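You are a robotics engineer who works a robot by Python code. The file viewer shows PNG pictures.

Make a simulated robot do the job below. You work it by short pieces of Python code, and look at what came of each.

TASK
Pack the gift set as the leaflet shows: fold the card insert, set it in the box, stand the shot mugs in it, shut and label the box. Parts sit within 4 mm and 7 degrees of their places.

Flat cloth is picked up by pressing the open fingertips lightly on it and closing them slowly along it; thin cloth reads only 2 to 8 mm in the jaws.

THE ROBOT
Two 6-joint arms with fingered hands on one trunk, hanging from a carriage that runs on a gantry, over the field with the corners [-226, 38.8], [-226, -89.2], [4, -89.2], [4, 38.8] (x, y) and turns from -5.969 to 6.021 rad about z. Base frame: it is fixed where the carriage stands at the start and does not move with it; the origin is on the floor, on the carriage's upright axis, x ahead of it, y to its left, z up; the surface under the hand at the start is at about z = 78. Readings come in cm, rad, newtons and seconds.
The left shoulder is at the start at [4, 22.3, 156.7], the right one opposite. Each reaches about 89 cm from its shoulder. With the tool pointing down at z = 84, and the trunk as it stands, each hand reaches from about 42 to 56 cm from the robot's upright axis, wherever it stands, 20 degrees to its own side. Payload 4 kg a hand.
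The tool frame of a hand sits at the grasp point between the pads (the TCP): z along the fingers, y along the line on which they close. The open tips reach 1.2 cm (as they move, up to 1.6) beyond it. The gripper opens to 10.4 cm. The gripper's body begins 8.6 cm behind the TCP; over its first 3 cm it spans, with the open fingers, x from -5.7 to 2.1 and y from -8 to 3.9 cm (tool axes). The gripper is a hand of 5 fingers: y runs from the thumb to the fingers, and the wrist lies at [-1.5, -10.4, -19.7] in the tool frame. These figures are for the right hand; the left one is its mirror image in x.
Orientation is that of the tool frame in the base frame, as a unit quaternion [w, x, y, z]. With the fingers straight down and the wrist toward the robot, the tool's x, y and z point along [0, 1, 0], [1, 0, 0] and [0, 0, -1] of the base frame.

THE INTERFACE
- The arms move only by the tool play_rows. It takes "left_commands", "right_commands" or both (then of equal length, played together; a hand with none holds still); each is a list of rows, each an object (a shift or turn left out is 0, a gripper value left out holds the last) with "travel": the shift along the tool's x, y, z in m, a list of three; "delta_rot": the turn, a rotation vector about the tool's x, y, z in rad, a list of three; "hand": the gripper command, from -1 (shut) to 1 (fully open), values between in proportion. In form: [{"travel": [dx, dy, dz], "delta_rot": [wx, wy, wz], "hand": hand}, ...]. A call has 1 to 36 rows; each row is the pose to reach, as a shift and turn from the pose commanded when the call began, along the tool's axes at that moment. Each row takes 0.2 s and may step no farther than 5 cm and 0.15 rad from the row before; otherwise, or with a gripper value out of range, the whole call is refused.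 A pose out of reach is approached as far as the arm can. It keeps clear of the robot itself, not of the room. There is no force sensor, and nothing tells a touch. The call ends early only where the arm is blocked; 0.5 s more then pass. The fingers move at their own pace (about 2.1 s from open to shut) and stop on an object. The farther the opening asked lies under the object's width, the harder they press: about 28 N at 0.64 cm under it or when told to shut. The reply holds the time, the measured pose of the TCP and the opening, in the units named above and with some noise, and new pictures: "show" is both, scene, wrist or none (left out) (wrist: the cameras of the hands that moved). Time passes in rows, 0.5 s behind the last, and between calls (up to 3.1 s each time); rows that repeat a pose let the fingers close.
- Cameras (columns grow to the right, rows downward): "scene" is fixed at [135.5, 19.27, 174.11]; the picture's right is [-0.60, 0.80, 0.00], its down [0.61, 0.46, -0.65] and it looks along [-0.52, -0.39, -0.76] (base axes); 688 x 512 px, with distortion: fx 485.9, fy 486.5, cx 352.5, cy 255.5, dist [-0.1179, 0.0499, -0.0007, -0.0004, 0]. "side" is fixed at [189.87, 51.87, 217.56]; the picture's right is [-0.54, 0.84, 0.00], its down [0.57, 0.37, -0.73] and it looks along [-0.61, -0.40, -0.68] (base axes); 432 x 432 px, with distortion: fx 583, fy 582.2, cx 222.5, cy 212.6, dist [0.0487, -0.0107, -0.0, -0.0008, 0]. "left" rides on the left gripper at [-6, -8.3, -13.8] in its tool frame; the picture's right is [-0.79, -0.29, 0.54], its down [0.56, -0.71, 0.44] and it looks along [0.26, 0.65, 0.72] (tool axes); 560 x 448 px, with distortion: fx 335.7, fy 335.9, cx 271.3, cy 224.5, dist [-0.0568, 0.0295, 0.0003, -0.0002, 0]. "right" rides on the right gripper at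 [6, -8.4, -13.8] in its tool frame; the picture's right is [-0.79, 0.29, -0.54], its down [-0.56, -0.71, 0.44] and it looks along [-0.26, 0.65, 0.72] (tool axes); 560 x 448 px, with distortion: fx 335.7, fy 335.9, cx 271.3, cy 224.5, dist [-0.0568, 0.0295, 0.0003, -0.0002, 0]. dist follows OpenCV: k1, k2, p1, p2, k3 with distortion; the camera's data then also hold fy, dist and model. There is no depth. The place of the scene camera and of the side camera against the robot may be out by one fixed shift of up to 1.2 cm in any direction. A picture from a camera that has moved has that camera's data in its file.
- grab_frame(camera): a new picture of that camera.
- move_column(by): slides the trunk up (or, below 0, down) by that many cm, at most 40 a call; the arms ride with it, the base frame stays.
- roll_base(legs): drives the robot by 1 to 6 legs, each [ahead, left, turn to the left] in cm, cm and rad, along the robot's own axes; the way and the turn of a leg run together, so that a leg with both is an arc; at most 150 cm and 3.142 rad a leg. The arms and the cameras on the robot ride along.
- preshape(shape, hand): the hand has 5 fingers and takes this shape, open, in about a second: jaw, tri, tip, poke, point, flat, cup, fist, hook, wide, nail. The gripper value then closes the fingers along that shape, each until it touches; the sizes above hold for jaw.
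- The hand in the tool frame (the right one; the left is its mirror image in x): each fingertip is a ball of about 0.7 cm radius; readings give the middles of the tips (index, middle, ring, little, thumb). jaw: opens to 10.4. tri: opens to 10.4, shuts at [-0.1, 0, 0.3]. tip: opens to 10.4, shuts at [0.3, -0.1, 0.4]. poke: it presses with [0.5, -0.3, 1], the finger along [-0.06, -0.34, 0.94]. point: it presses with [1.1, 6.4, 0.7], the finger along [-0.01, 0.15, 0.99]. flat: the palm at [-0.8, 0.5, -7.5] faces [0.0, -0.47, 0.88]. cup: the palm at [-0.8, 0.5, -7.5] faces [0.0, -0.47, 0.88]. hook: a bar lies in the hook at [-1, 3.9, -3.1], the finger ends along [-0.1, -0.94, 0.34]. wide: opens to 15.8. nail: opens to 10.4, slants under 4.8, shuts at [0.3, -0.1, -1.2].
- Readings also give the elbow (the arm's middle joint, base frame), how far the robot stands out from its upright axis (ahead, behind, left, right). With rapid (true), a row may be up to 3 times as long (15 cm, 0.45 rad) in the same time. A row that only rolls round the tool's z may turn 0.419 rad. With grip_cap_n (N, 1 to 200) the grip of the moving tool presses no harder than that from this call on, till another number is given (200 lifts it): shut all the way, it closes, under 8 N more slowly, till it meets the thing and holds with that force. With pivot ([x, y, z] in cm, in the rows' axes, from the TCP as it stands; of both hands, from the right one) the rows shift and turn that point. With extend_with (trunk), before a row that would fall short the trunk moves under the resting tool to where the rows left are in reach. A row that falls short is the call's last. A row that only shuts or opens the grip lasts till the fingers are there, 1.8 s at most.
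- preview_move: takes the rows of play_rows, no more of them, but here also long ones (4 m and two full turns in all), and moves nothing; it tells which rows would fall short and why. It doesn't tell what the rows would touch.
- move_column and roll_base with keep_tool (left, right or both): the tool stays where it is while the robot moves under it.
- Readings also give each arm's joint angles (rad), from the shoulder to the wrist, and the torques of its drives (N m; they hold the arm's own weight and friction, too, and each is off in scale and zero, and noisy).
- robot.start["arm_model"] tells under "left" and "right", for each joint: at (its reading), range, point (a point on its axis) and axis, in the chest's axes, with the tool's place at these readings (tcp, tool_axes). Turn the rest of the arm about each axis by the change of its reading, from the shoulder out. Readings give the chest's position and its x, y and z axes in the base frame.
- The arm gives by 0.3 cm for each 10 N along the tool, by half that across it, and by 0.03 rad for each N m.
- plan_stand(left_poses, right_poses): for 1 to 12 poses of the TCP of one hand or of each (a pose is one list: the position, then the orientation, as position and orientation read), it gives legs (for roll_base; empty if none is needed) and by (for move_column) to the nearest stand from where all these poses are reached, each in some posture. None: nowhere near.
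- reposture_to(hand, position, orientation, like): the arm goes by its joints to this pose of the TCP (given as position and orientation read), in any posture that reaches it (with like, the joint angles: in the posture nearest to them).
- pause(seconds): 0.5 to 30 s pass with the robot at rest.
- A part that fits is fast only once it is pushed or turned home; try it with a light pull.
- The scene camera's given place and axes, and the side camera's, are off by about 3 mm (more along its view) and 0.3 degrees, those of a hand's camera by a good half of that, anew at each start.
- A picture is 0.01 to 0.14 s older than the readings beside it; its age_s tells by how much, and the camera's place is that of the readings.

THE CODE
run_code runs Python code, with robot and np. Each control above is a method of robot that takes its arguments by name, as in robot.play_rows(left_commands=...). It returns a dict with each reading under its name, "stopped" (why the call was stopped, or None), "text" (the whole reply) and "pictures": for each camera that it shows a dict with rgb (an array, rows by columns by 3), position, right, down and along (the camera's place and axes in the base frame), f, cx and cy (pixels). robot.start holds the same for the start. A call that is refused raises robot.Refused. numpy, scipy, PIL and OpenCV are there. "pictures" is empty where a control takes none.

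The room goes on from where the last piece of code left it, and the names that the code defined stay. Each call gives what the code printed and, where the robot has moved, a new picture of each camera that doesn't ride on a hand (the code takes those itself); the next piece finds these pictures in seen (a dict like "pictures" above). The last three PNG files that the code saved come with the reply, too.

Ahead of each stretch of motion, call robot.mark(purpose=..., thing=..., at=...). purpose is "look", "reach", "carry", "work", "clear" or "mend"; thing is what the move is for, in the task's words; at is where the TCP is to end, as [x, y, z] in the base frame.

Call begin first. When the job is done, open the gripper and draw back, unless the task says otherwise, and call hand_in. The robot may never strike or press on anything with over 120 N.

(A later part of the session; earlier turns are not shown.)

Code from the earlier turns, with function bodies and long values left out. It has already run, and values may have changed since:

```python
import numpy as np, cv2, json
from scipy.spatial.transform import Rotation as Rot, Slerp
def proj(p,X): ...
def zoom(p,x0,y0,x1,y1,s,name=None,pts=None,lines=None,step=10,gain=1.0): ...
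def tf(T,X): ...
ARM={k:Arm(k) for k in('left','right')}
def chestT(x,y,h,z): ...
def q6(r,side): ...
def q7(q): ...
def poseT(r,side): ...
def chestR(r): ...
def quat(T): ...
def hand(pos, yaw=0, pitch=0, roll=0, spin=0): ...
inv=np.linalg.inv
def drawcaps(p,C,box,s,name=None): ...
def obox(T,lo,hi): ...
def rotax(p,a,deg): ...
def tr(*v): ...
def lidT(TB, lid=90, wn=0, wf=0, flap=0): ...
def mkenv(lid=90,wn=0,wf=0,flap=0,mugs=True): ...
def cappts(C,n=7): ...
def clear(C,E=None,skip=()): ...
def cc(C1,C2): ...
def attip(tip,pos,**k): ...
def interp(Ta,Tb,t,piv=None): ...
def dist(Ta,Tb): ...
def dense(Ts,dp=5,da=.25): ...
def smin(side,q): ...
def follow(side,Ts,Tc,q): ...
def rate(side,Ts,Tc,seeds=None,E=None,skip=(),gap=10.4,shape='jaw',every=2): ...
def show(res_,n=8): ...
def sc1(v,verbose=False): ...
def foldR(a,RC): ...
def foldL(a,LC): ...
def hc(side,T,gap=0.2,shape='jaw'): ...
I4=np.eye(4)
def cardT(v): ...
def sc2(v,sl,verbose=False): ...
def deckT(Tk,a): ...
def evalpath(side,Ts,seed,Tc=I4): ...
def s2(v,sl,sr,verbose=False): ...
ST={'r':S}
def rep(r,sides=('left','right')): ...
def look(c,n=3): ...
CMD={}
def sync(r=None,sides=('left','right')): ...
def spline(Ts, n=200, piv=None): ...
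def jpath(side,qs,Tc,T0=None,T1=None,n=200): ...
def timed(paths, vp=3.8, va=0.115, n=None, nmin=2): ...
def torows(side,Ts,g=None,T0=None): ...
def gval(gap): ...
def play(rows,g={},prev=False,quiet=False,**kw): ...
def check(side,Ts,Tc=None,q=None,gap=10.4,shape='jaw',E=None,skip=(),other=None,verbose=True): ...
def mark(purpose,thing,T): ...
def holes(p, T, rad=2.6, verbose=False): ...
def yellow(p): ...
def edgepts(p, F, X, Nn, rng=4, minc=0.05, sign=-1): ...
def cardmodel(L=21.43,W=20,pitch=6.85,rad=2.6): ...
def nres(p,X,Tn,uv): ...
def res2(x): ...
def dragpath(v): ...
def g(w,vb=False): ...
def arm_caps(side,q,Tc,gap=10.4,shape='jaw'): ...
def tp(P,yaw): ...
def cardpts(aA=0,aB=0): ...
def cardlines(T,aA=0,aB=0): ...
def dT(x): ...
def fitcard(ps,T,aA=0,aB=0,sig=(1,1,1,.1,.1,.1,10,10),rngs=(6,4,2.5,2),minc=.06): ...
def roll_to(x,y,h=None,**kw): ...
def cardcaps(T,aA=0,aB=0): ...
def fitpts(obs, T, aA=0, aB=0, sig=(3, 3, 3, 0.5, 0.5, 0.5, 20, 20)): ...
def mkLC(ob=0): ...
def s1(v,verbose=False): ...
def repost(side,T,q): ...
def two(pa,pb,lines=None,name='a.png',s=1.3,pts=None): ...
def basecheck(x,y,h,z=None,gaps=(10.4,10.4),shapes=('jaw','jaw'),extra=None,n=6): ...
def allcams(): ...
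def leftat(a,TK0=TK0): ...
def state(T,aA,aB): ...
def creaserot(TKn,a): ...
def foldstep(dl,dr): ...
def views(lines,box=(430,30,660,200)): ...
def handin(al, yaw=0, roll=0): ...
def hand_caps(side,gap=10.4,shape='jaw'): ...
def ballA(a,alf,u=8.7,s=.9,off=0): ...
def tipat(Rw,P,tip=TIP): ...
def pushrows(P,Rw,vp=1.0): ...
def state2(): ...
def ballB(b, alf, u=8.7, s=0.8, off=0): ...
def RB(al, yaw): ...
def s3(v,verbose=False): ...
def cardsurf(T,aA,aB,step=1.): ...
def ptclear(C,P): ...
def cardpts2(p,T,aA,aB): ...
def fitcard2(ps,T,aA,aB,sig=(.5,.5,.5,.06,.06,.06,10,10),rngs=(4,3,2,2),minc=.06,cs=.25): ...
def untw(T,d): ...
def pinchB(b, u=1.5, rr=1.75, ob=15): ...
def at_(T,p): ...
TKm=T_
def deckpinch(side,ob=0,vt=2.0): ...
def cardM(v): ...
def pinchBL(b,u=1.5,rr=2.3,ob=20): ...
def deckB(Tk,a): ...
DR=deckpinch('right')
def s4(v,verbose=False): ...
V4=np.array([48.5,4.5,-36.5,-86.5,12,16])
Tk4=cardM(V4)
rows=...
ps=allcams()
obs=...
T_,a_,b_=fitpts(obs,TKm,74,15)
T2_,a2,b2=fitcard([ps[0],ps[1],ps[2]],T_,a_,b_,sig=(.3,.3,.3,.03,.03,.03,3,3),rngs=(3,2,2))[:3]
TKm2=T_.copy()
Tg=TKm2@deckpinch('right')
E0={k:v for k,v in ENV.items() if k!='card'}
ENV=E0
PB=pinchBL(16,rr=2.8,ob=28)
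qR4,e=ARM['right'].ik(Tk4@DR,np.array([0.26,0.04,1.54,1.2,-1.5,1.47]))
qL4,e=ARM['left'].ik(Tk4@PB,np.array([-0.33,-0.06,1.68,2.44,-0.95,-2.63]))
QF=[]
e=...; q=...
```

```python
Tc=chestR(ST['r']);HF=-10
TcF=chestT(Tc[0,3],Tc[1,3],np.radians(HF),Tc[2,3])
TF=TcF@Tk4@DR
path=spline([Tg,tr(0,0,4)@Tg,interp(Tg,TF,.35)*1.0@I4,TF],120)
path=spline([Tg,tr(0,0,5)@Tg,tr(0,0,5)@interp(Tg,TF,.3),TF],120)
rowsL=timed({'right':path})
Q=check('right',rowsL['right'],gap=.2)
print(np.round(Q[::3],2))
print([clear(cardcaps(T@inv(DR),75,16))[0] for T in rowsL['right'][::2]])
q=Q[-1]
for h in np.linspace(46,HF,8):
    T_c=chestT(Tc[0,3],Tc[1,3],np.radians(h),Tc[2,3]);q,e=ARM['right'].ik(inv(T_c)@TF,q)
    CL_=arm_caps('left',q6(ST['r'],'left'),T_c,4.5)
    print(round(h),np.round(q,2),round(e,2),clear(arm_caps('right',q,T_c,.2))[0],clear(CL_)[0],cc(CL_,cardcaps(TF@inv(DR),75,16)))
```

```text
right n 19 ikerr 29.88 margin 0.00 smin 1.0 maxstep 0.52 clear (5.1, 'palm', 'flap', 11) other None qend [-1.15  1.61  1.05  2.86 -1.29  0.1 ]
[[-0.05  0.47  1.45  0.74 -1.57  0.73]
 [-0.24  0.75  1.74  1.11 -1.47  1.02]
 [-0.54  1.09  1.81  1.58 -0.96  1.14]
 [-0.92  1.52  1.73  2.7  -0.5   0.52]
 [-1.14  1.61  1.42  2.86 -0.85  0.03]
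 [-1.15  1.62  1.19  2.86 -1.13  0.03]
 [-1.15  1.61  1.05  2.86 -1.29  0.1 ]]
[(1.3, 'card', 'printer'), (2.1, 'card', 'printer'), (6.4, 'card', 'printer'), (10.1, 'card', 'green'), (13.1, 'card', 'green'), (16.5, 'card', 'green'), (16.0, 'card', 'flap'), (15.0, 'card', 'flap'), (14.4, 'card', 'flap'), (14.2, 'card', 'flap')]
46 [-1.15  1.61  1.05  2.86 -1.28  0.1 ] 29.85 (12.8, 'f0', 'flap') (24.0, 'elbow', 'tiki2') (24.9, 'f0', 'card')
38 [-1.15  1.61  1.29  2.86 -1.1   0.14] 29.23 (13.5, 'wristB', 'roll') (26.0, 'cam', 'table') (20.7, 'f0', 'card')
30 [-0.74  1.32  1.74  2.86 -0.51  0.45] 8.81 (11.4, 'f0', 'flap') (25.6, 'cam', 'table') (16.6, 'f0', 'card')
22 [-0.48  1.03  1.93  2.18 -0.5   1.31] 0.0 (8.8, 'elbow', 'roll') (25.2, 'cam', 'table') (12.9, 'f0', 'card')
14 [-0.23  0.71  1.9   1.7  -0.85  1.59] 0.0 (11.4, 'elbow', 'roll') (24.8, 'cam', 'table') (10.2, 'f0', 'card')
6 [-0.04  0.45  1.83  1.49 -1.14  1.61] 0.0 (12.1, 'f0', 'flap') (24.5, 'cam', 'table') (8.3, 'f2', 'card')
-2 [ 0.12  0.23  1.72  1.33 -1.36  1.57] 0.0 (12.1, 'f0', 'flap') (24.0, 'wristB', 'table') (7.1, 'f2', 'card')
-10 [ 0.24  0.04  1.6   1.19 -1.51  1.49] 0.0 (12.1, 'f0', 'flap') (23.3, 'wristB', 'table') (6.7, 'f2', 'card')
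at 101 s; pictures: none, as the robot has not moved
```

```python
for (cx_,cy_,cz,yaw,pit,rol) in[(45,-7,103,-15,-20,0),(45,-6,105,-20,-15,5),(46,-5,106,-25,-20,5),(46,-7,106,-30,-20,5),(45,-7,103,-10,-30,0)]:
    Km=cardM([cx_,cy_,cz,yaw,pit,rol]);Tm=Km@DR
    path=spline([Tg,tr(0,0,4)@Tg,Tm],120);rowsL=timed({'right':path})
    Q=check('right',rowsL['right'],gap=.2);q=Q[-1];o=[]
    for h in np.linspace(46,HF,8):
        T_c=chestT(Tc[0,3],Tc[1,3],np.radians(h),Tc[2,3]);q,e=ARM['right'].ik(inv(T_c)@Tm,q)
        CL_=arm_caps('left',q6(ST['r'],'left'),T_c,4.5);CR_=arm_caps('right',q,T_c,.2)
        o.append((round(e,2),round(ARM['right'].margin(q),2),round(smin('right',q),1),clear(CR_)[0][0],cc(CL_,cardcaps(Km,75,16)+CR_)[0]))
    print(o[0],o[3],o[5],o[-1],np.round(q,2))
    Q2=check('right',timed({'right':spline([Tm,TF])})['right'] if False else spline([Tm,TF],15),Tc=TcF,q=q,gap=.2,other=CL_)
```

```text
right n 7 ikerr 0.02 margin 0.25 smin 6.5 maxstep 0.17 clear (6.4, 'f1', 'green', 0) other None qend [-0.06  0.84  1.63  1.38 -1.75  1.11]
(np.float64(0.0), np.float64(0.24), np.float64(6.6), 9.1, 24.0) (np.float64(3.52), np.float64(0.0), np.float64(7.4), 8.7, 12.3) (np.float64(0.0), np.float64(0.19), np.float64(1.3), 9.1, 6.7) (np.float64(5.59), np.float64(0.0), np.float64(3.3), 10.5, 7.4) [ 0.87 -0.4   0.53  0.05 -1.91  0.52]
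right n 15 ikerr 5.59 margin 0.00 smin 1.9 maxstep 0.25 clear (6.8, 'palm', 'flap', 7) other (12.1, 'elbow', 'f0', 0) qend [ 0.24  0.04  1.6   1.19 -1.52  1.49]
right n 8 ikerr 0.02 margin 0.33 smin 6.2 maxstep 0.19 clear (6.4, 'f1', 'green', 0) other None qend [-0.1   0.91  1.61  1.57 -1.65  1.08]
(np.float64(0.0), np.float64(0.35), np.float64(6.3), 8.9, 22.2) (np.float64(3.69), np.float64(0.0), np.float64(7.1), 8.5, 9.9) (np.float64(0.01), np.float64(0.18), np.float64(0.6), 8.9, 3.5) (np.float64(5.63), np.float64(0.04), np.float64(3.0), 10.5, 6.7) [ 0.89 -0.36  0.53  0.2  -1.94  0.54]
right n 15 ikerr 101.10 margin 0.00 smin 1.7 maxstep 3.52 clear (6.3, 'palm', 'flap', 6) other (13.4, 'elbow', 'f0', 0) qend [ 2.97 -0.4   0.03  1.55 -1.84 -3.  ]
right n 8 ikerr 0.00 margin 0.34 smin 5.3 maxstep 0.20 clear (6.5, 'f1', 'green', 0) other None qend [-0.21  1.05  1.75  1.62 -1.46  1.22]
(np.float64(0.0), np.float64(0.53), np.float64(5.3), 9.2, 22.1) (np.float64(3.73), np.float64(0.0), np.float64(8.4), 8.9, 9.7) (np.float64(0.07), np.float64(0.0), np.float64(5.4), 9.2, 4.8) (np.float64(4.32), np.float64(0.03), np.float64(1.0), 10.0, 7.3) [ 1.13 -0.37  0.12  0.27 -1.68  0.55]
right n 15 ikerr 98.71 margin 0.00 smin 0.1 maxstep 3.55 clear (7.4, 'palm', 'flap', 4) other (15.8, 'th', 'th', 0) qend [ 2.97 -0.4   0.03  1.57 -1.83 -3.  ]
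right n 9 ikerr 0.00 margin 0.35 smin 3.7 maxstep 0.19 clear (6.4, 'f1', 'green', 0) other None qend [-0.42  1.26  1.78  1.82 -1.19  1.2 ]
(np.float64(0.0), np.float64(0.74), np.float64(3.9), 7.3, 23.6) (np.float64(2.75), np.float64(0.0), np.float64(8.5), 7.1, 11.3) (np.float64(1.44), np.float64(0.0), np.float64(6.6), 6.9, 5.4) (np.float64(2.94), np.float64(0.08), np.float64(0.7), 7.9, 7.3) [ 1.11 -0.32  0.16  0.29 -1.69  0.56]
right n 15 ikerr 2.48 margin 0.02 smin 1.1 maxstep 0.47 clear (6.8, 'palm', 'flap', 2) other (14.3, 'elbow', 'f0', 5) qend [ 0.24  0.04  1.6   1.19 -1.51  1.49]
right n 7 ikerr 0.02 margin 0.27 smin 6.0 maxstep 0.13 clear (6.4, 'f1', 'green', 0) other None qend [-0.11  0.85  1.85  1.25 -1.73  1.18]
(np.float64(0.0), np.float64(0.26), np.float64(6.1), 11.5, 25.0) (np.float64(4.52), np.float64(0.0), np.float64(9.8), 11.0, 13.9) (np.float64(0.0), np.float64(0.03), np.float64(6.8), 11.5, 8.2) (np.float64(6.05), np.float64(0.0), np.float64(1.0), 8.1, 8.3) [ 1.13 -0.4   0.06  0.01 -1.57  0.42]
right n 15 ikerr 6.37 margin 0.00 smin 0.2 maxstep 0.31 clear (7.9, 'palm', 'flap', 7) other (12.7, 'elbow', 'f0', 6) qend [ 0.24  0.04  1.6   1.19 -1.52  1.49]
at 101 s; pictures: none, as the robot has not moved
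```

```python
mark('mend','card insert',Tg)
P=[interp(CMD['right'],Tg,t) for t in(.3,.65,.9,1,1)]
r=play({'right':P},g={'right':[gval(3.6),gval(2.8),gval(2.0),gval(1.2),-1]},grip_cap_n=200)
print({k:v for k,v in r.items() if 'tip' in k.lower()})
pr=look('right');sc=look('scene')
zoom(pr,0,0,560,448,2,'a.png',lines=cardlines(TKm2,75,16),step=40)
```

```text
t 103.8 stopped None base [3.26, -2.68, 0.808] chest [3.74, -2.94, 151.65]
right [52.0, -7.16, 90.4] [-0.349, 0.621, 0.638, -0.291] gap 0.43 q [-0.04  0.45  1.39  0.72 -1.54  0.7 ]
right meas-cmd [ 0.25 -0.02  0.06] [ 0.15 -0.15 -0.18]
{'left_fingertips': [[-0.8, 2.88, 0.42], [0.97, 3.01, 0.28], [2.78, 2.95, 0.03], [4.92, 2.98, -1.2], [0.02, -3.07, 0.33]], 'right_fingertips': [[0.62, 1.09, 0.26], [-1.03, 0.53, 0.39], [-2.64, 0.04, -0.1], [-4.43, 0.54, -1.21], [0.17, -0.33, 0.01]]}
at 104 s; pictures: scene, side, a.png
```

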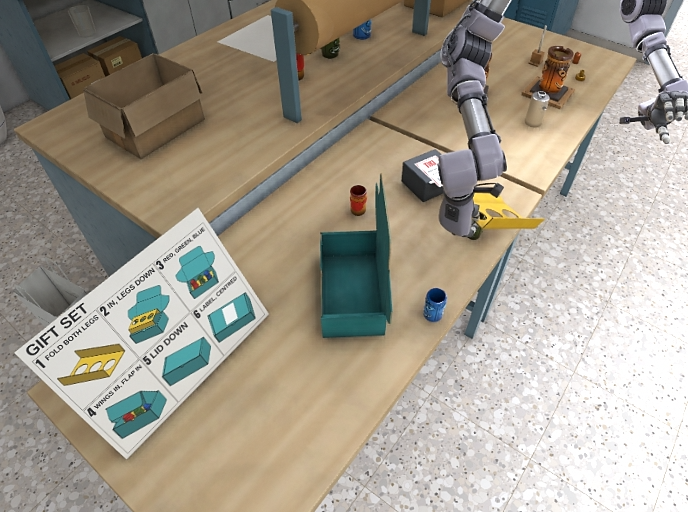

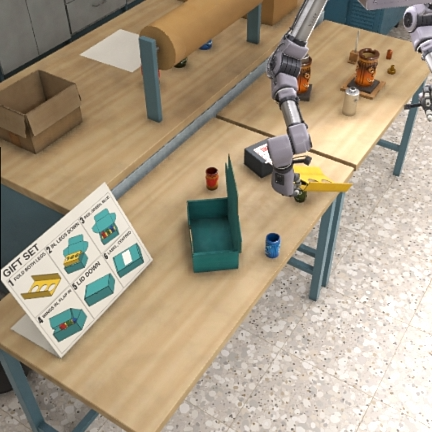

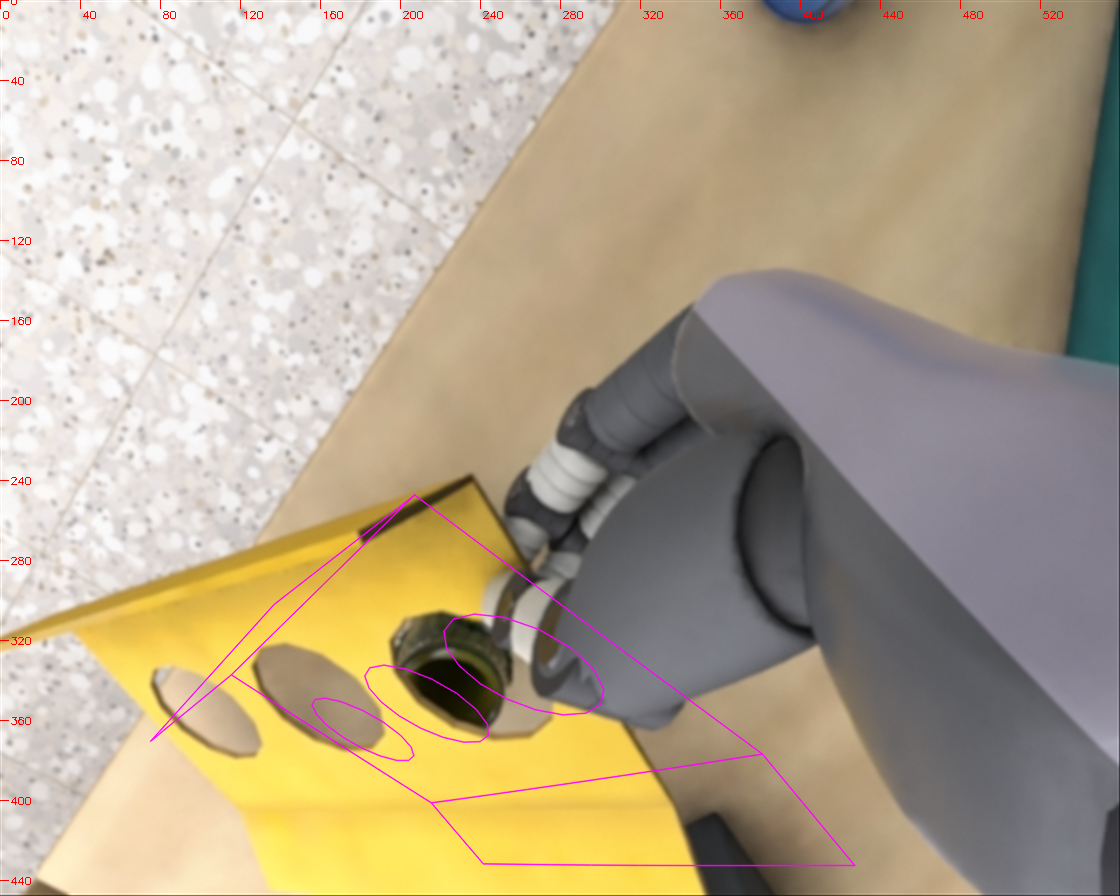

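```python
ps=allcams()
zoom(ps[0],430,160,560,260,8.5,'b.png',step=10)
zoom(ps[1],280,145,360,215,13,'c.png',step=10)
zoom(ps[2],0,220,380,448,3,'a.png',step=20)
```

```text
at 104 s; pictures: b.png, c.png, a.png
```

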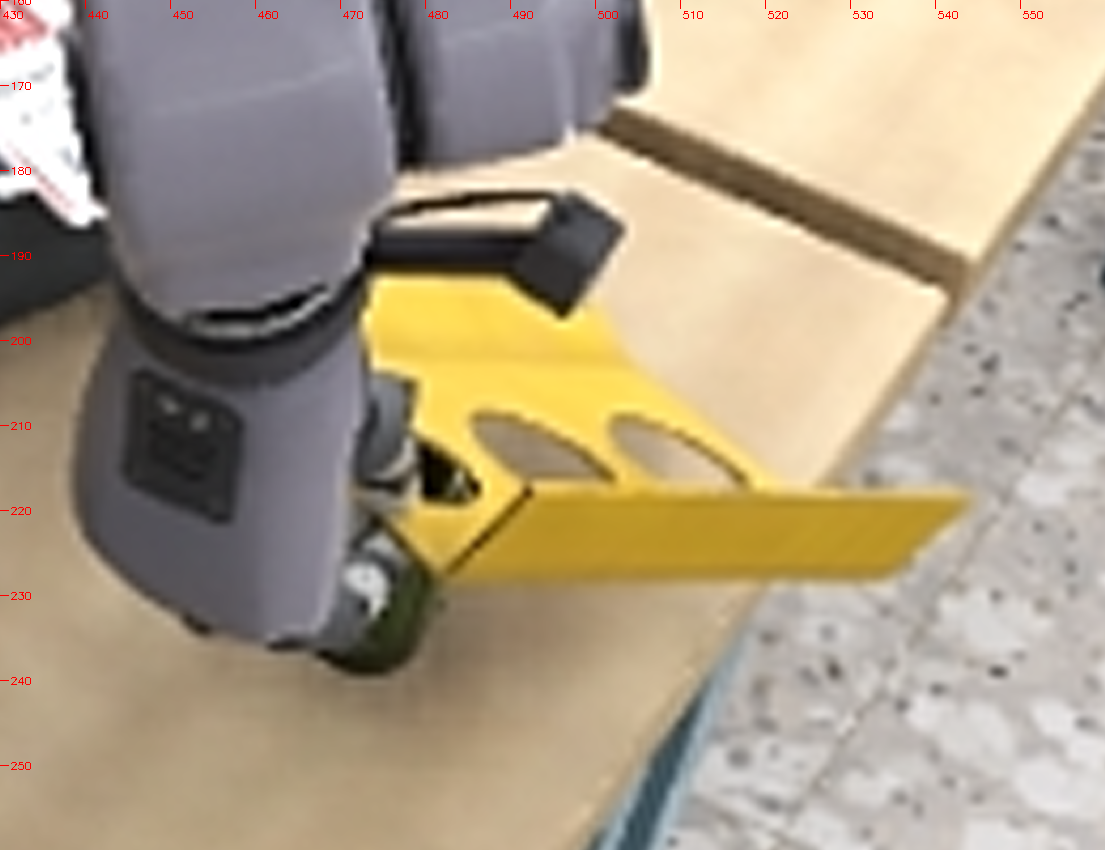

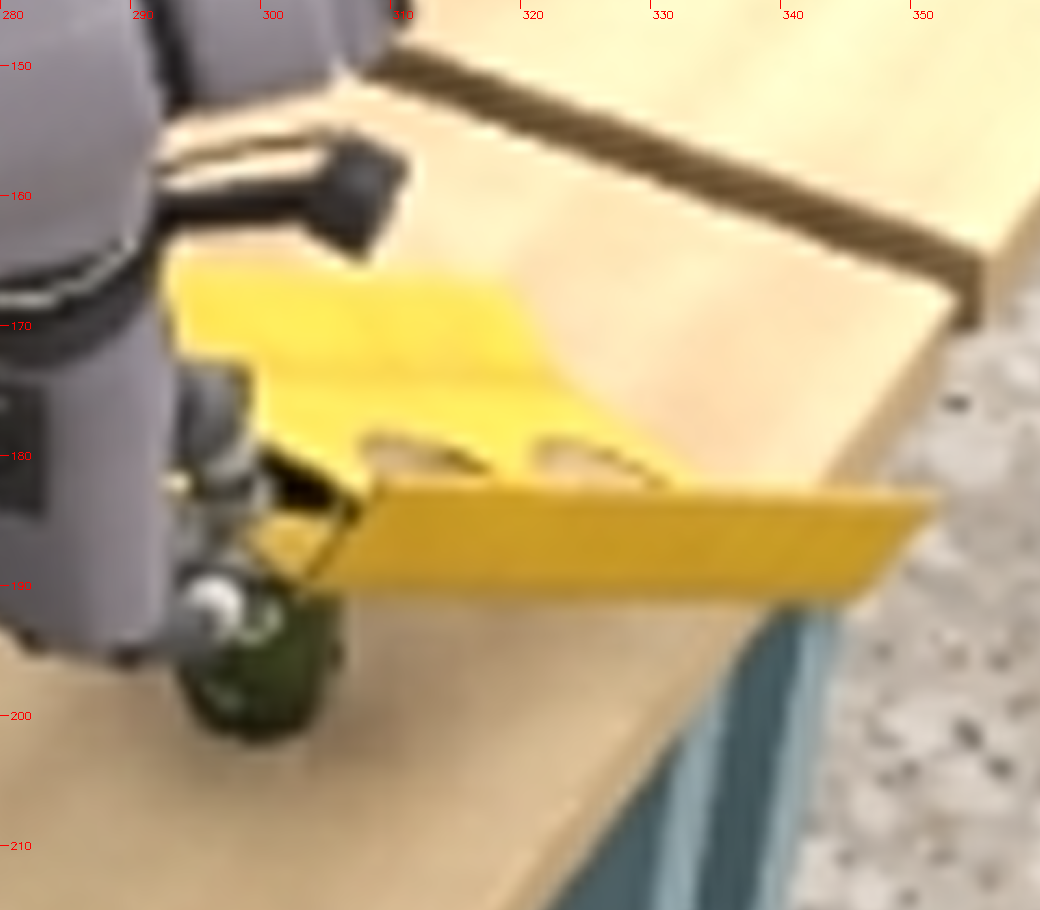

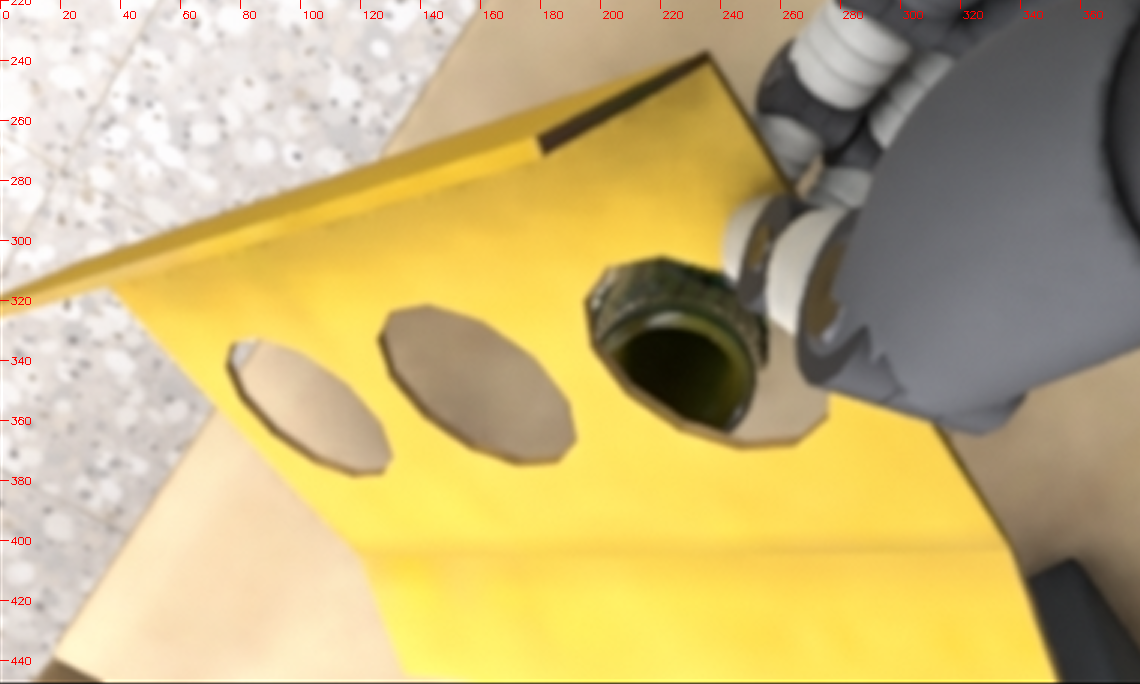

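```python
A_=lambda x,y:np.array([x/3,220+y/3]);B_=lambda x,y:np.array([430+x/8.5,160+y/8.5]);C_=lambda x,y:np.array([280+x/13,145+y/13])
obs=[(ps[2],('c',1,1),A_(707,56)),(ps[2],('e',1,1),A_(540,145)),(ps[2],('c',1,-1),A_(1012,548)),(ps[2],('c',-1,-1),A_(360,552)),(ps[2],('h',-1),A_(308,408)),(ps[2],('h',0),A_(477,385)),
(ps[0],('c',1,1),B_(445,575)),(ps[0],('e',1,1),B_(532,487)),(ps[0],('e',-1,1),B_(975,492)),(ps[0],('c',-1,1),B_(890,578)),(ps[0],('c',-1,-1),B_(630,360)),
(ps[1],('c',1,1),C_(300,590)),(ps[1],('e',1,1),C_(382,485)),(ps[1],('e',-1,1),C_(942,500)),(ps[1],('c',-1,1),C_(850,600)),(ps[1],('e',-1,-1),C_(508,283))]
T_,a_,b_=fitpts(obs,TKm2@rotax([10,2,0],[0,1,0],25),75,16)
r=ST['r'];TR=poseT(r,'right');DRm=inv(T_)@TR
print(np.round(T_,2));print(np.round(DRm,2))
print(np.round(tf(DRm,r['right_fingertips']),2))
print(np.degrees(Rot.from_matrix(DRm[:3,:3]@DR[:3,:3].T).as_rotvec()))
zoom(ps[2],0,220,380,448,3,'a.png',step=20,lines=cardlines(T_,a_,b_),pts=tf(TR,r['right_fingertips']))
print(clear(cardcaps(T_,a_,b_)))
```

```text
pts res [ 1.5 -0.3 -1.5  0.5  0.1 -0.7 -0.7  1.1  0.6  0.2  0.2  0.3 -1.3  0.8 -0.5  0.3  0.3  1.4 -0.6  0.9  1.1  1.3 -0.1  0.1  0.3 -0.5  0.4 -0.   0.6
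  0.4  0.1  0.1] legs [73.82 19.17]
[[ 0.81  0.43 -0.41 42.85]
 [-0.42  0.9   0.12 -5.04]
 [ 0.42  0.07  0.91 86.01]
 [ 0.    0.    0.    1.  ]]
[[-0.37  0.11 -0.92 10.1 ]
 [ 0.91  0.25 -0.33  2.34]
 [ 0.19 -0.96 -0.2  -0.  ]
 [ 0.    0.    0.    1.  ]]
[[ 9.75  3.09 -0.98]
 [10.18  1.41 -0.79]
 [11.17 -0.02 -0.53]
 [12.91 -1.15 -1.13]
 [ 9.99  2.41  0.35]]
[  8.15 -10.1   20.4 ]
[(1.8, 'card', 'green'), (2.9, 'card', 'table'), (6.6, 'card', 'printer')]
at 104 s; pictures: a.png
```

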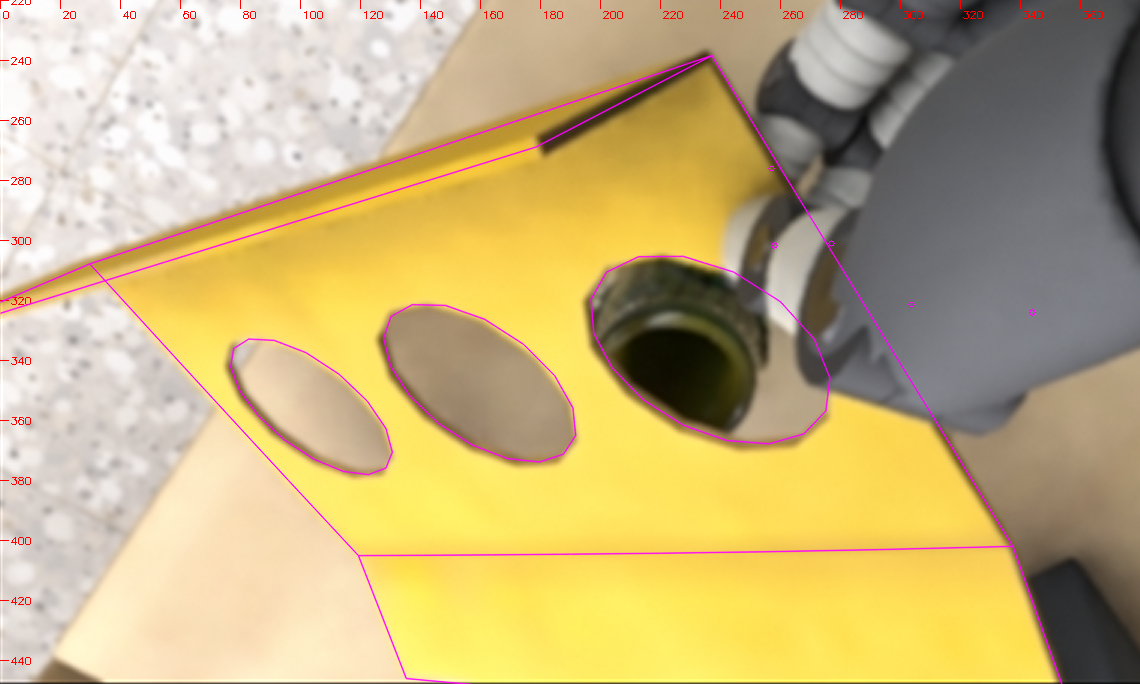

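```python
aA,aB=74,18
DRm0=DRm.copy();Tc=chestR(ST['r']);q0=q6(ST['r'],'right');qLn=q6(ST['r'],'left')
# final right pose with the grip as it is, and with the wanted grip
for nm,D in(('asis',DRm0),('want',DR)):
    q,e=ARM['right'].ik(Tk4@D,qR4);print(nm,np.round(q,2),round(e,2),ARM['right'].margin(q))
qF,e=ARM['right'].ik(Tk4@DRm0,qR4)
Tup=tr(0,0,8)@CMD['right'];qU,e=ARM['right'].ik(inv(Tc)@Tup,q0)
for s in(0,.2,.4,.5,.6,.8,1):
    q=qU+(qF-qU)*s;K=ARM['right'].fk(q)@inv(DRm0)
    o=[]
    for h in(46,20,0,-10):
        T_c=chestT(Tc[0,3],Tc[1,3],np.radians(h),Tc[2,3])
        o.append((np.round((T_c@K)[:3,3]).tolist(),clear(arm_caps('right',q,T_c,.2)+cardcaps(T_c@K,aA,aB))[0]))
    print(s,o)
```

```text
asis [ 0.38 -0.01  1.54  0.95 -1.73  1.22] 0.0 0.27769626508497325
want [ 0.24  0.04  1.6   1.19 -1.51  1.49] 0.02 0.442851989429754
0 [([43.0, -5.0, 94.0], (8.4, 'card', 'green')), ([38.0, -22.0, 94.0], (4.9, 'card', 'printer')), ([29.0, -32.0, 94.0], (3.7, 'card', 'printer')), ([24.0, -36.0, 94.0], (3.3, 'wristB', 'roll'))]
0.2 [([41.0, 4.0, 96.0], (10.9, 'card', 'green')), ([40.0, -14.0, 96.0], (7.3, 'palm', 'wingN2')), ([35.0, -26.0, 96.0], (6.5, 'card', 'printer')), ([30.0, -31.0, 96.0], (6.0, 'wristB', 'roll'))]
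0.4 [([40.0, 12.0, 99.0], (15.0, 'card', 'green')), ([43.0, -5.0, 99.0], (9.0, 'palm', 'wingN1')), ([40.0, -19.0, 99.0], (11.0, 'card', 'printer')), ([37.0, -25.0, 99.0], (9.2, 'wristB', 'roll'))]
0.5 [([39.0, 16.0, 101.0], (17.7, 'card', 'green')), ([44.0, -1.0, 101.0], (10.1, 'flange', 'flap')), ([43.0, -15.0, 101.0], (11.6, 'f0', 'wingN2')), ([40.0, -22.0, 101.0], (11.0, 'wristB', 'roll'))]
0.6 [([39.0, 21.0, 103.0], (21.2, 'card', 'green')), ([45.0, 3.0, 103.0], (10.4, 'wristB', 'flap')), ([45.0, -12.0, 103.0], (10.6, 'f0', 'wingN2')), ([43.0, -19.0, 103.0], (12.9, 'wristB', 'roll'))]
0.8 [([37.0, 28.0, 109.0], (29.5, 'elbow', 'printer')), ([47.0, 11.0, 109.0], (13.2, 'wristB', 'flap')), ([49.0, -5.0, 109.0], (9.0, 'palm', 'flap')), ([48.0, -13.0, 109.0], (12.9, 'f0', 'wingN2'))]
1 [([34.0, 35.0, 115.0], (31.2, 'elbow', 'green')), ([48.0, 18.0, 115.0], (17.8, 'wristB', 'flap')), ([52.0, 2.0, 115.0], (10.1, 'palm', 'flap')), ([52.0, -7.0, 115.0], (10.5, 'f0', 'flap'))]
at 104 s; pictures: none, as the robot has not moved
```

```python
Tup=tr(0,0,13)@CMD['right'];qU,e=ARM['right'].ik(inv(Tc)@Tup,q0);print(qU,e)
Tm=Tc@ARM['right'].fk(qU+(qF-qU)*.12)
path=spline([CMD['right'],tr(0,0,4)@CMD['right'],Tm],100);rowsL=timed({'right':path},vp=2.6)
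Q=check('right',rowsL['right'],gap=.2)
print(np.round((Tm@inv(DRm0))[:3,3],1),[clear(cardcaps(T@inv(DRm0),aA,aB))[0][0] for T in rowsL['right']])
for h in(46,30,15,0,-10):
    T_c=chestT(Tc[0,3],Tc[1,3],np.radians(h),Tc[2,3]);K=T_c@inv(Tc)@Tm@inv(DRm0)
    print(h,np.round(K[:3,3]),clear(arm_caps('right',Q[-1],T_c,.2)+cardcaps(K,aA,aB))[:2],clear(arm_caps('left',qLn,T_c,4.5))[0])
mark('mend','card insert',Tm)
r=play(rowsL)
print(r['right_fingertips'])
pr=look('right');TR=poseT(r,'right')
zoom(pr,0,220,380,448,3,'a.png',step=20,lines=cardlines(TR@inv(DRm0),aA,aB))
```

```text
[-0.17  0.72  1.87  1.01 -1.71  1.03] 0.00255902744848497
right n 8 ikerr 0.01 margin 0.29 smin 7.5 maxstep 0.09 clear (6.1, 'f1', 'green', 0) other None qend [-0.1   0.63  1.83  1.   -1.71  1.05]
[42.2 -0.3 99.2] [2.4, 3.6, 5.4, 7.4, 9.4, 11.2, 12.8, 13.3]
46 [42. -0. 99.] [(13.3, 'card', 'green'), (14.8, 'palm', 'flap')] (24.0, 'elbow', 'tiki2')
30 [ 41. -11.  99.] [(8.1, 'palm', 'flap'), (9.4, 'palm', 'wingN0')] (25.6, 'cam', 'table')
15 [ 38. -21.  99.] [(10.1, 'card', 'printer'), (11.2, 'card', 'green')] (24.9, 'cam', 'table')
0 [ 32. -29.  99.] [(9.3, 'card', 'printer'), (9.9, 'wristB', 'roll')] (24.2, 'wristB', 'table')
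-10 [ 27. -33.  99.] [(4.4, 'wristB', 'roll'), (9.5, 'card', 'printer')] (23.3, 'wristB', 'table')
t 106.0 stopped None base [3.26, -2.68, 0.808] chest [3.75, -2.95, 151.65]
right [51.37, -3.12, 103.24] [-0.389, 0.621, 0.624, -0.269] gap 0.44 q [-0.1   0.64  1.83  1.   -1.71  1.05]
right meas-cmd [-0.01  0.04  0.21] [ 0.07 -0.2  -0.12]
[[0.62, 0.97, 0.29], [-1.03, 0.53, 0.39], [-2.67, -0.02, -0.06], [-4.43, 0.54, -1.21], [0.17, -0.33, 0.01]]
at 106 s; pictures: scene, side, a.png
```

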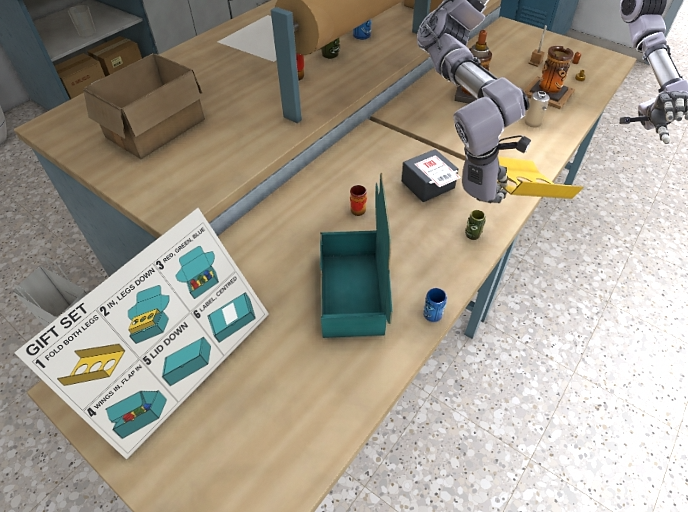

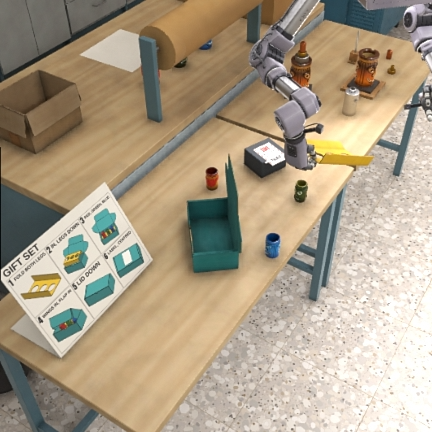

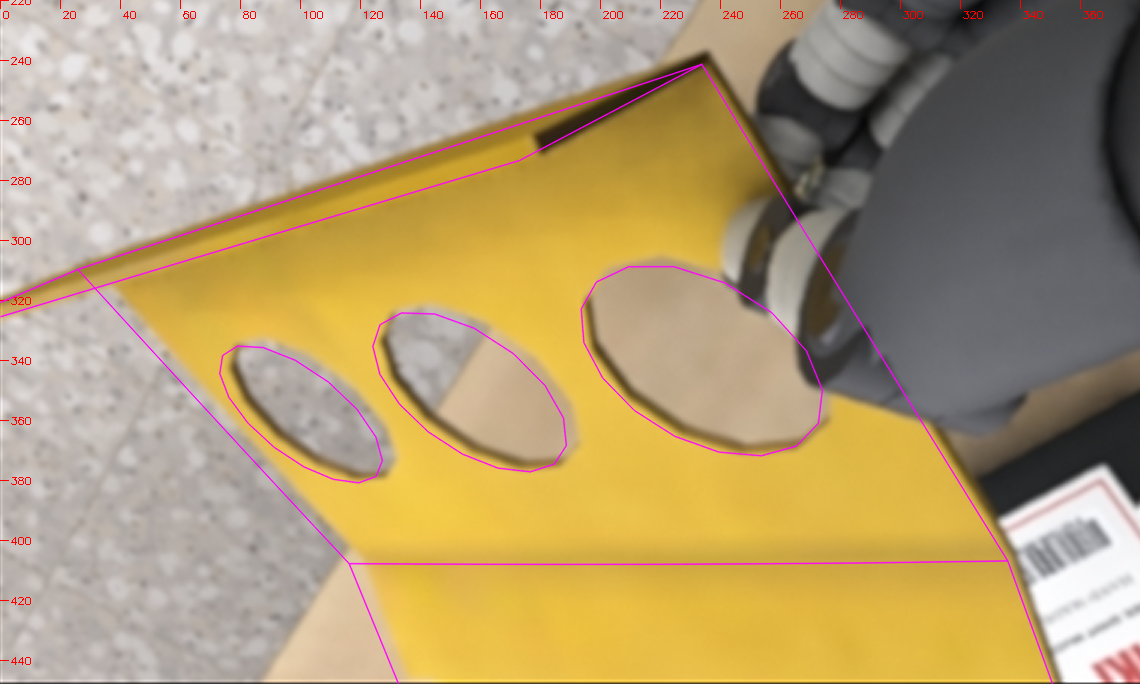

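```python
Tc=chestR(ST['r']);TcF=chestT(Tc[0,3],Tc[1,3],np.radians(-8),Tc[2,3])
mark('mend','card insert',TcF@inv(Tc)@CMD['right'])
r=roll_to(Tc[0,3],Tc[1,3],-8)
print(r['right_fingertips'])
Tc=chestR(r)
TF=Tc@Tk4@DRm0
qF,e=ARM['right'].ik(Tk4@DRm0,qR4)
Pr=jpath('right',[q6(r,'right'),qF],Tc,CMD['right'],TF)
TLp=Tc@Tk4@PB@tr(0,0,-5)
qLp,e=ARM['left'].ik(inv(Tc)@TLp,qL4);print(qLp,e)
Pl=spline([CMD['left'],TLp])
rows=timed({'right':Pr,'left':Pl},vp=3.2)
Qr=check('right',rows['right'],gap=.2);Ql=check('left',rows['left'],gap=4.5)
print([cc(arm_caps('left',b,Tc,4.5),arm_caps('right',a,Tc,.2)+cardcaps(T@inv(DRm0),aA,aB))[0] for a,b,T in zip(Qr,Ql,rows['right'])])
print([clear(cardcaps(T@inv(DRm0),aA,aB))[0][0] for T in rows['right']])
```

```text
t 108.9 stopped None base [3.76, -2.85, -0.148] chest [3.75, -2.94, 151.65]
left [34.61, -3.89, 113.14] [0.562, 0.676, 0.287, 0.381] gap 4.51 q [-0.61 -0.06  1.82  2.54 -1.07 -2.75]
right [30.91, -42.08, 103.2] [-0.471, 0.838, 0.268, -0.06] gap 0.44 q [-0.1   0.64  1.83  1.01 -1.71  1.05]
[[0.62, 0.97, 0.29], [-0.93, 0.53, 0.35], [-2.66, 0.03, -0.17], [-4.43, 0.54, -1.21], [0.03, -0.41, 0.14]]
[-0.5  -0.02  1.81  2.54 -0.96 -2.69] 0.006930675339115681
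right n 14 ikerr 0.02 margin 0.28 smin 7.7 maxstep 0.06 clear (5.3, 'wristB', 'roll', 0) other None qend [ 0.38 -0.01  1.54  0.95 -1.73  1.22]
left n 14 ikerr 0.00 margin 0.25 smin 7.6 maxstep 0.01 clear (23.3, 'wristB', 'table', 0) other None qend [-0.5  -0.02  1.81  2.54 -0.96 -2.69]
[18.5, 16.6, 14.8, 13.4, 12.5, 10.6, 8.0, 5.1, 2.6, 1.3, 0.9, 1.7, 2.9, 2.6]
[9.9, 10.4, 11.2, 12.4, 14.0, 15.7, 16.8, 16.2, 15.9, 14.7, 13.9, 13.8, 14.3, 14.6]
at 109 s; pictures: scene, side
```

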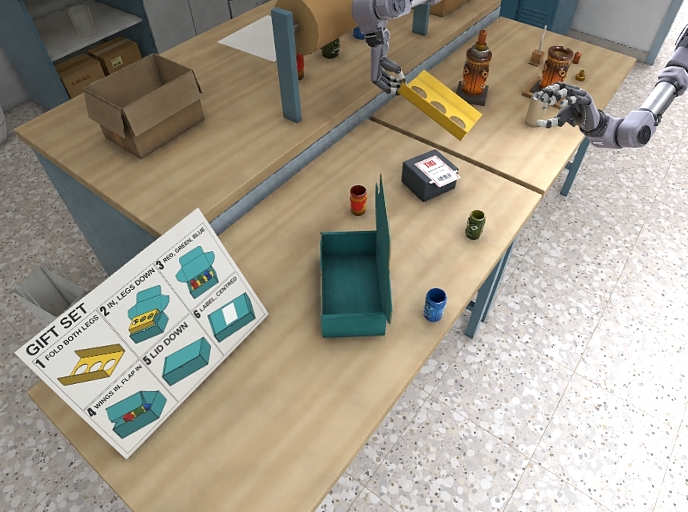

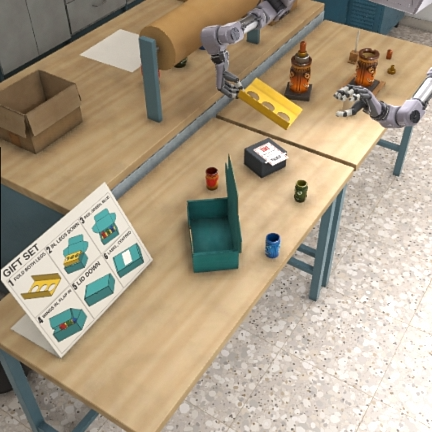

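```python
ps=allcams();r=ST['r'];TR=poseT(r,'right')
K=TR@inv(DRm0)
zoom(ps[2],0,220,380,448,3,'a.png',step=20,lines=cardlines(K,aA,aB))
zoom(ps[0],370,50,500,150,8.5,'b.png',step=10,lines=cardlines(K,aA,aB))
zoom(ps[3],0,0,560,448,2,'c.png',step=40,lines=cardlines(K,aA,aB))
```

```text
at 109 s; pictures: a.png, b.png, c.png
```

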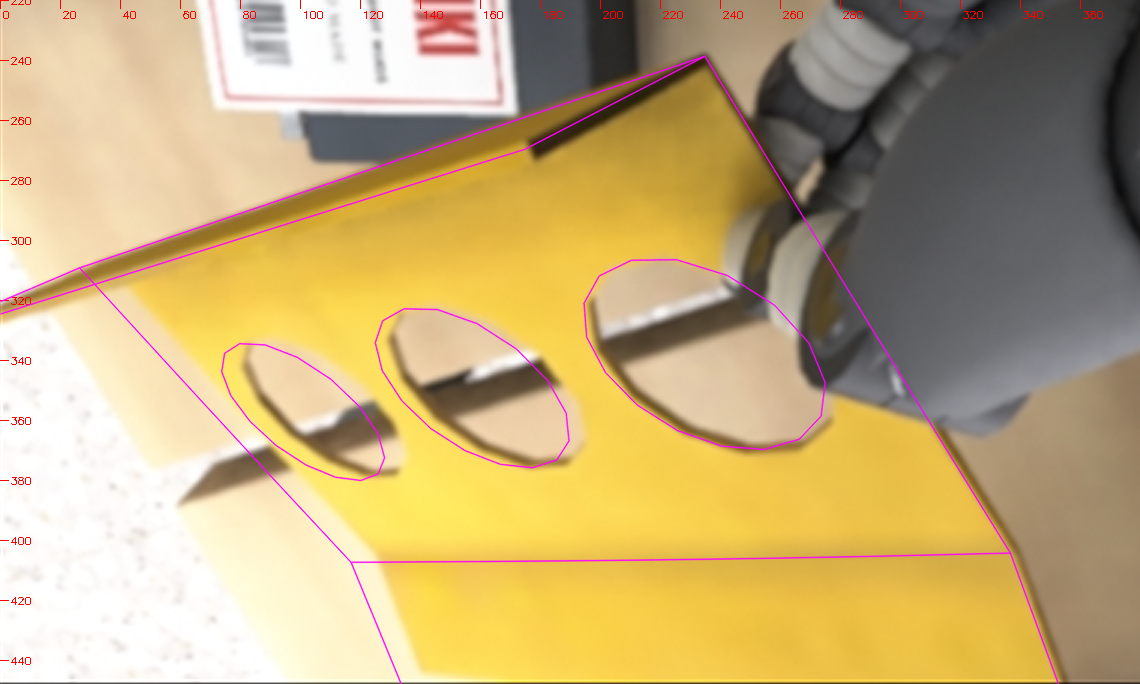

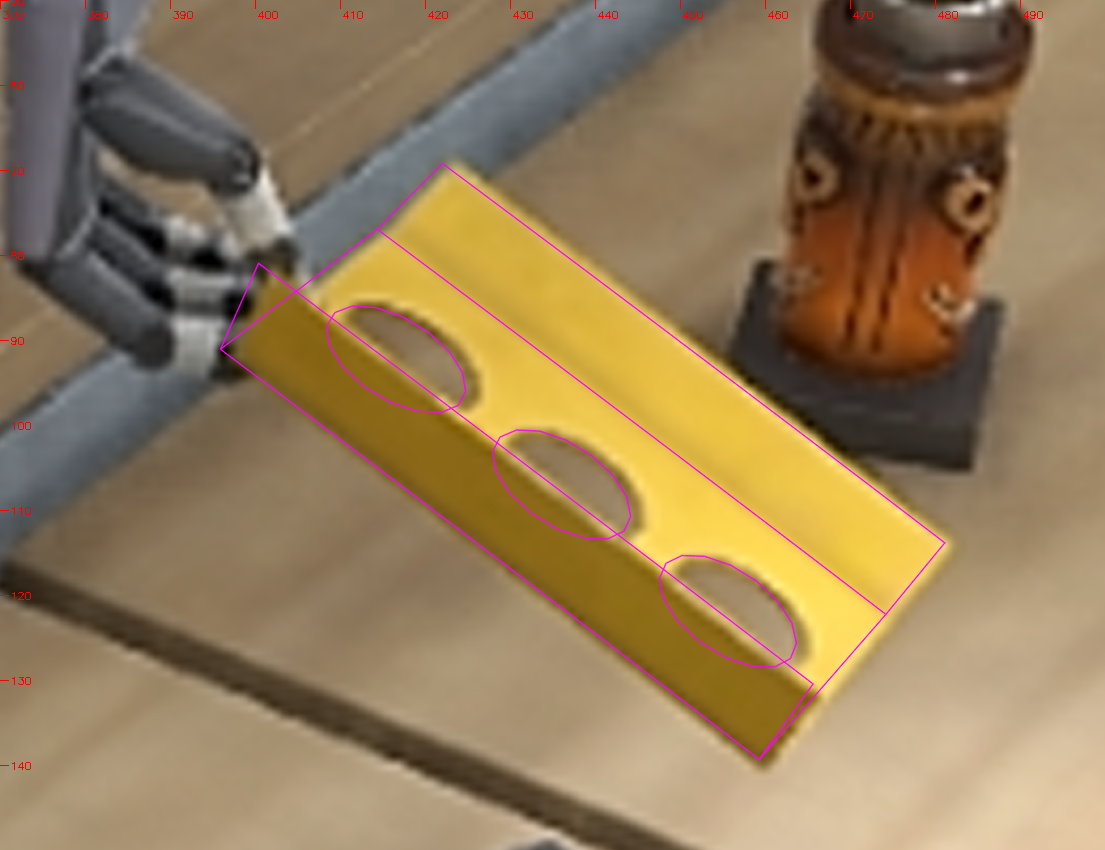

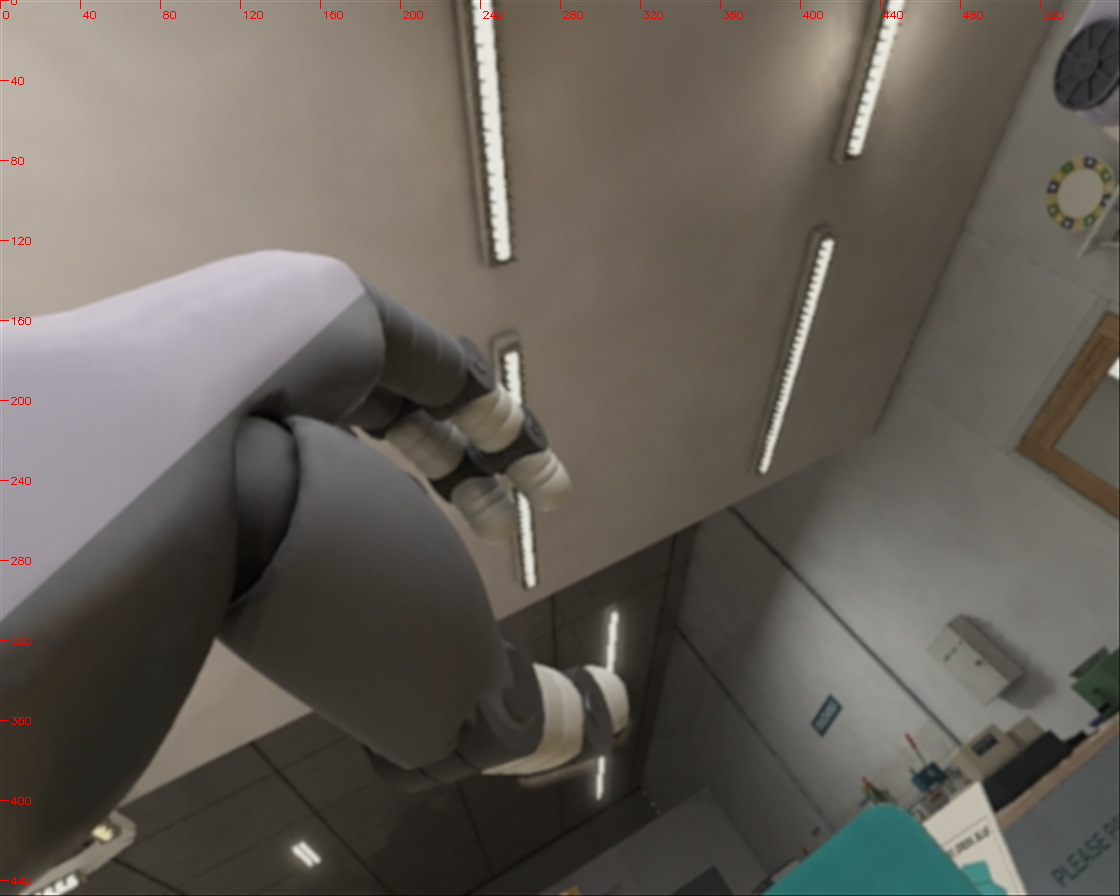

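```python
Pr=jpath('right',[q6(r,'right'),qF],Tc,CMD['right'],TF)
Pr=[tr(*(Tc[:3,0]*2.0*np.sin(np.pi*t)**2*t))@T for T,t in zip(Pr,np.linspace(0,1,len(Pr)))]
R_=timed({'right':Pr},vp=3.4)['right'];n=len(R_)
R_=R_+[R_[-1]]
Lw=[interp(CMD['left'],TLp,np.clip((i-(n-5))/5,0,1)) for i in range(n+1)]
rows={'right':R_,'left':Lw}
Qr=check('right',rows['right'],gap=.2);Ql=check('left',rows['left'],gap=4.5)
cl=[cc(arm_caps('left',b,Tc,4.5),arm_caps('right',a,Tc,.2)+cardcaps(T@inv(DRm0),aA,aB))[0] for a,b,T in zip(Qr,Ql,rows['right'])];print(cl)
if min(cl)>2:
    mark('mend','card insert',TF)
    r=play(rows,g={'left':gval(4.0)})
    ps=allcams();K=poseT(r,'right')@inv(DRm0);views(cardlines(K,aA,aB),box=(400,50,630,220));print(r['right_fingertips'])
```

```text
right n 14 ikerr 0.02 margin 0.28 smin 7.7 maxstep 0.07 clear (5.3, 'wristB', 'roll', 0) other None qend [ 0.38 -0.01  1.54  0.95 -1.73  1.22]
left n 14 ikerr 0.01 margin 0.25 smin 7.5 maxstep 0.02 clear (23.3, 'wristB', 'table', 0) other None qend [-0.51 -0.02  1.81  2.54 -0.96 -2.69]
[18.4, 16.4, 14.9, 14.1, 12.5, 9.3, 6.3, 4.4, 4.4, 4.0, 4.1, 4.0, 3.2, 2.6]
t 112.1 stopped None base [3.76, -2.85, -0.148] chest [3.74, -2.95, 151.65]
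right [53.54, -15.92, 113.54] [-0.667, 0.69, 0.255, 0.118] gap 0.43 q [ 0.38 -0.01  1.54  0.95 -1.73  1.22]
left [39.77, -3.54, 113.8] [0.557, 0.681, 0.293, 0.374] gap 4.03 q [-0.5  -0.02  1.81  2.53 -0.96 -2.68]
right meas-cmd [-0.17  0.07 -0.14] [ 0.01 -0.06 -0.06]
left meas-cmd [ 0.1  -0.05  0.06] [ 0.03  0.11 -0.17]
[[0.52, 0.93, 0.19], [-0.93, 0.53, 0.35], [-2.66, 0.03, -0.17], [-4.43, 0.54, -1.21], [0.03, -0.41, 0.14]]
at 112 s; pictures: scene, side, a.png, b.png
```

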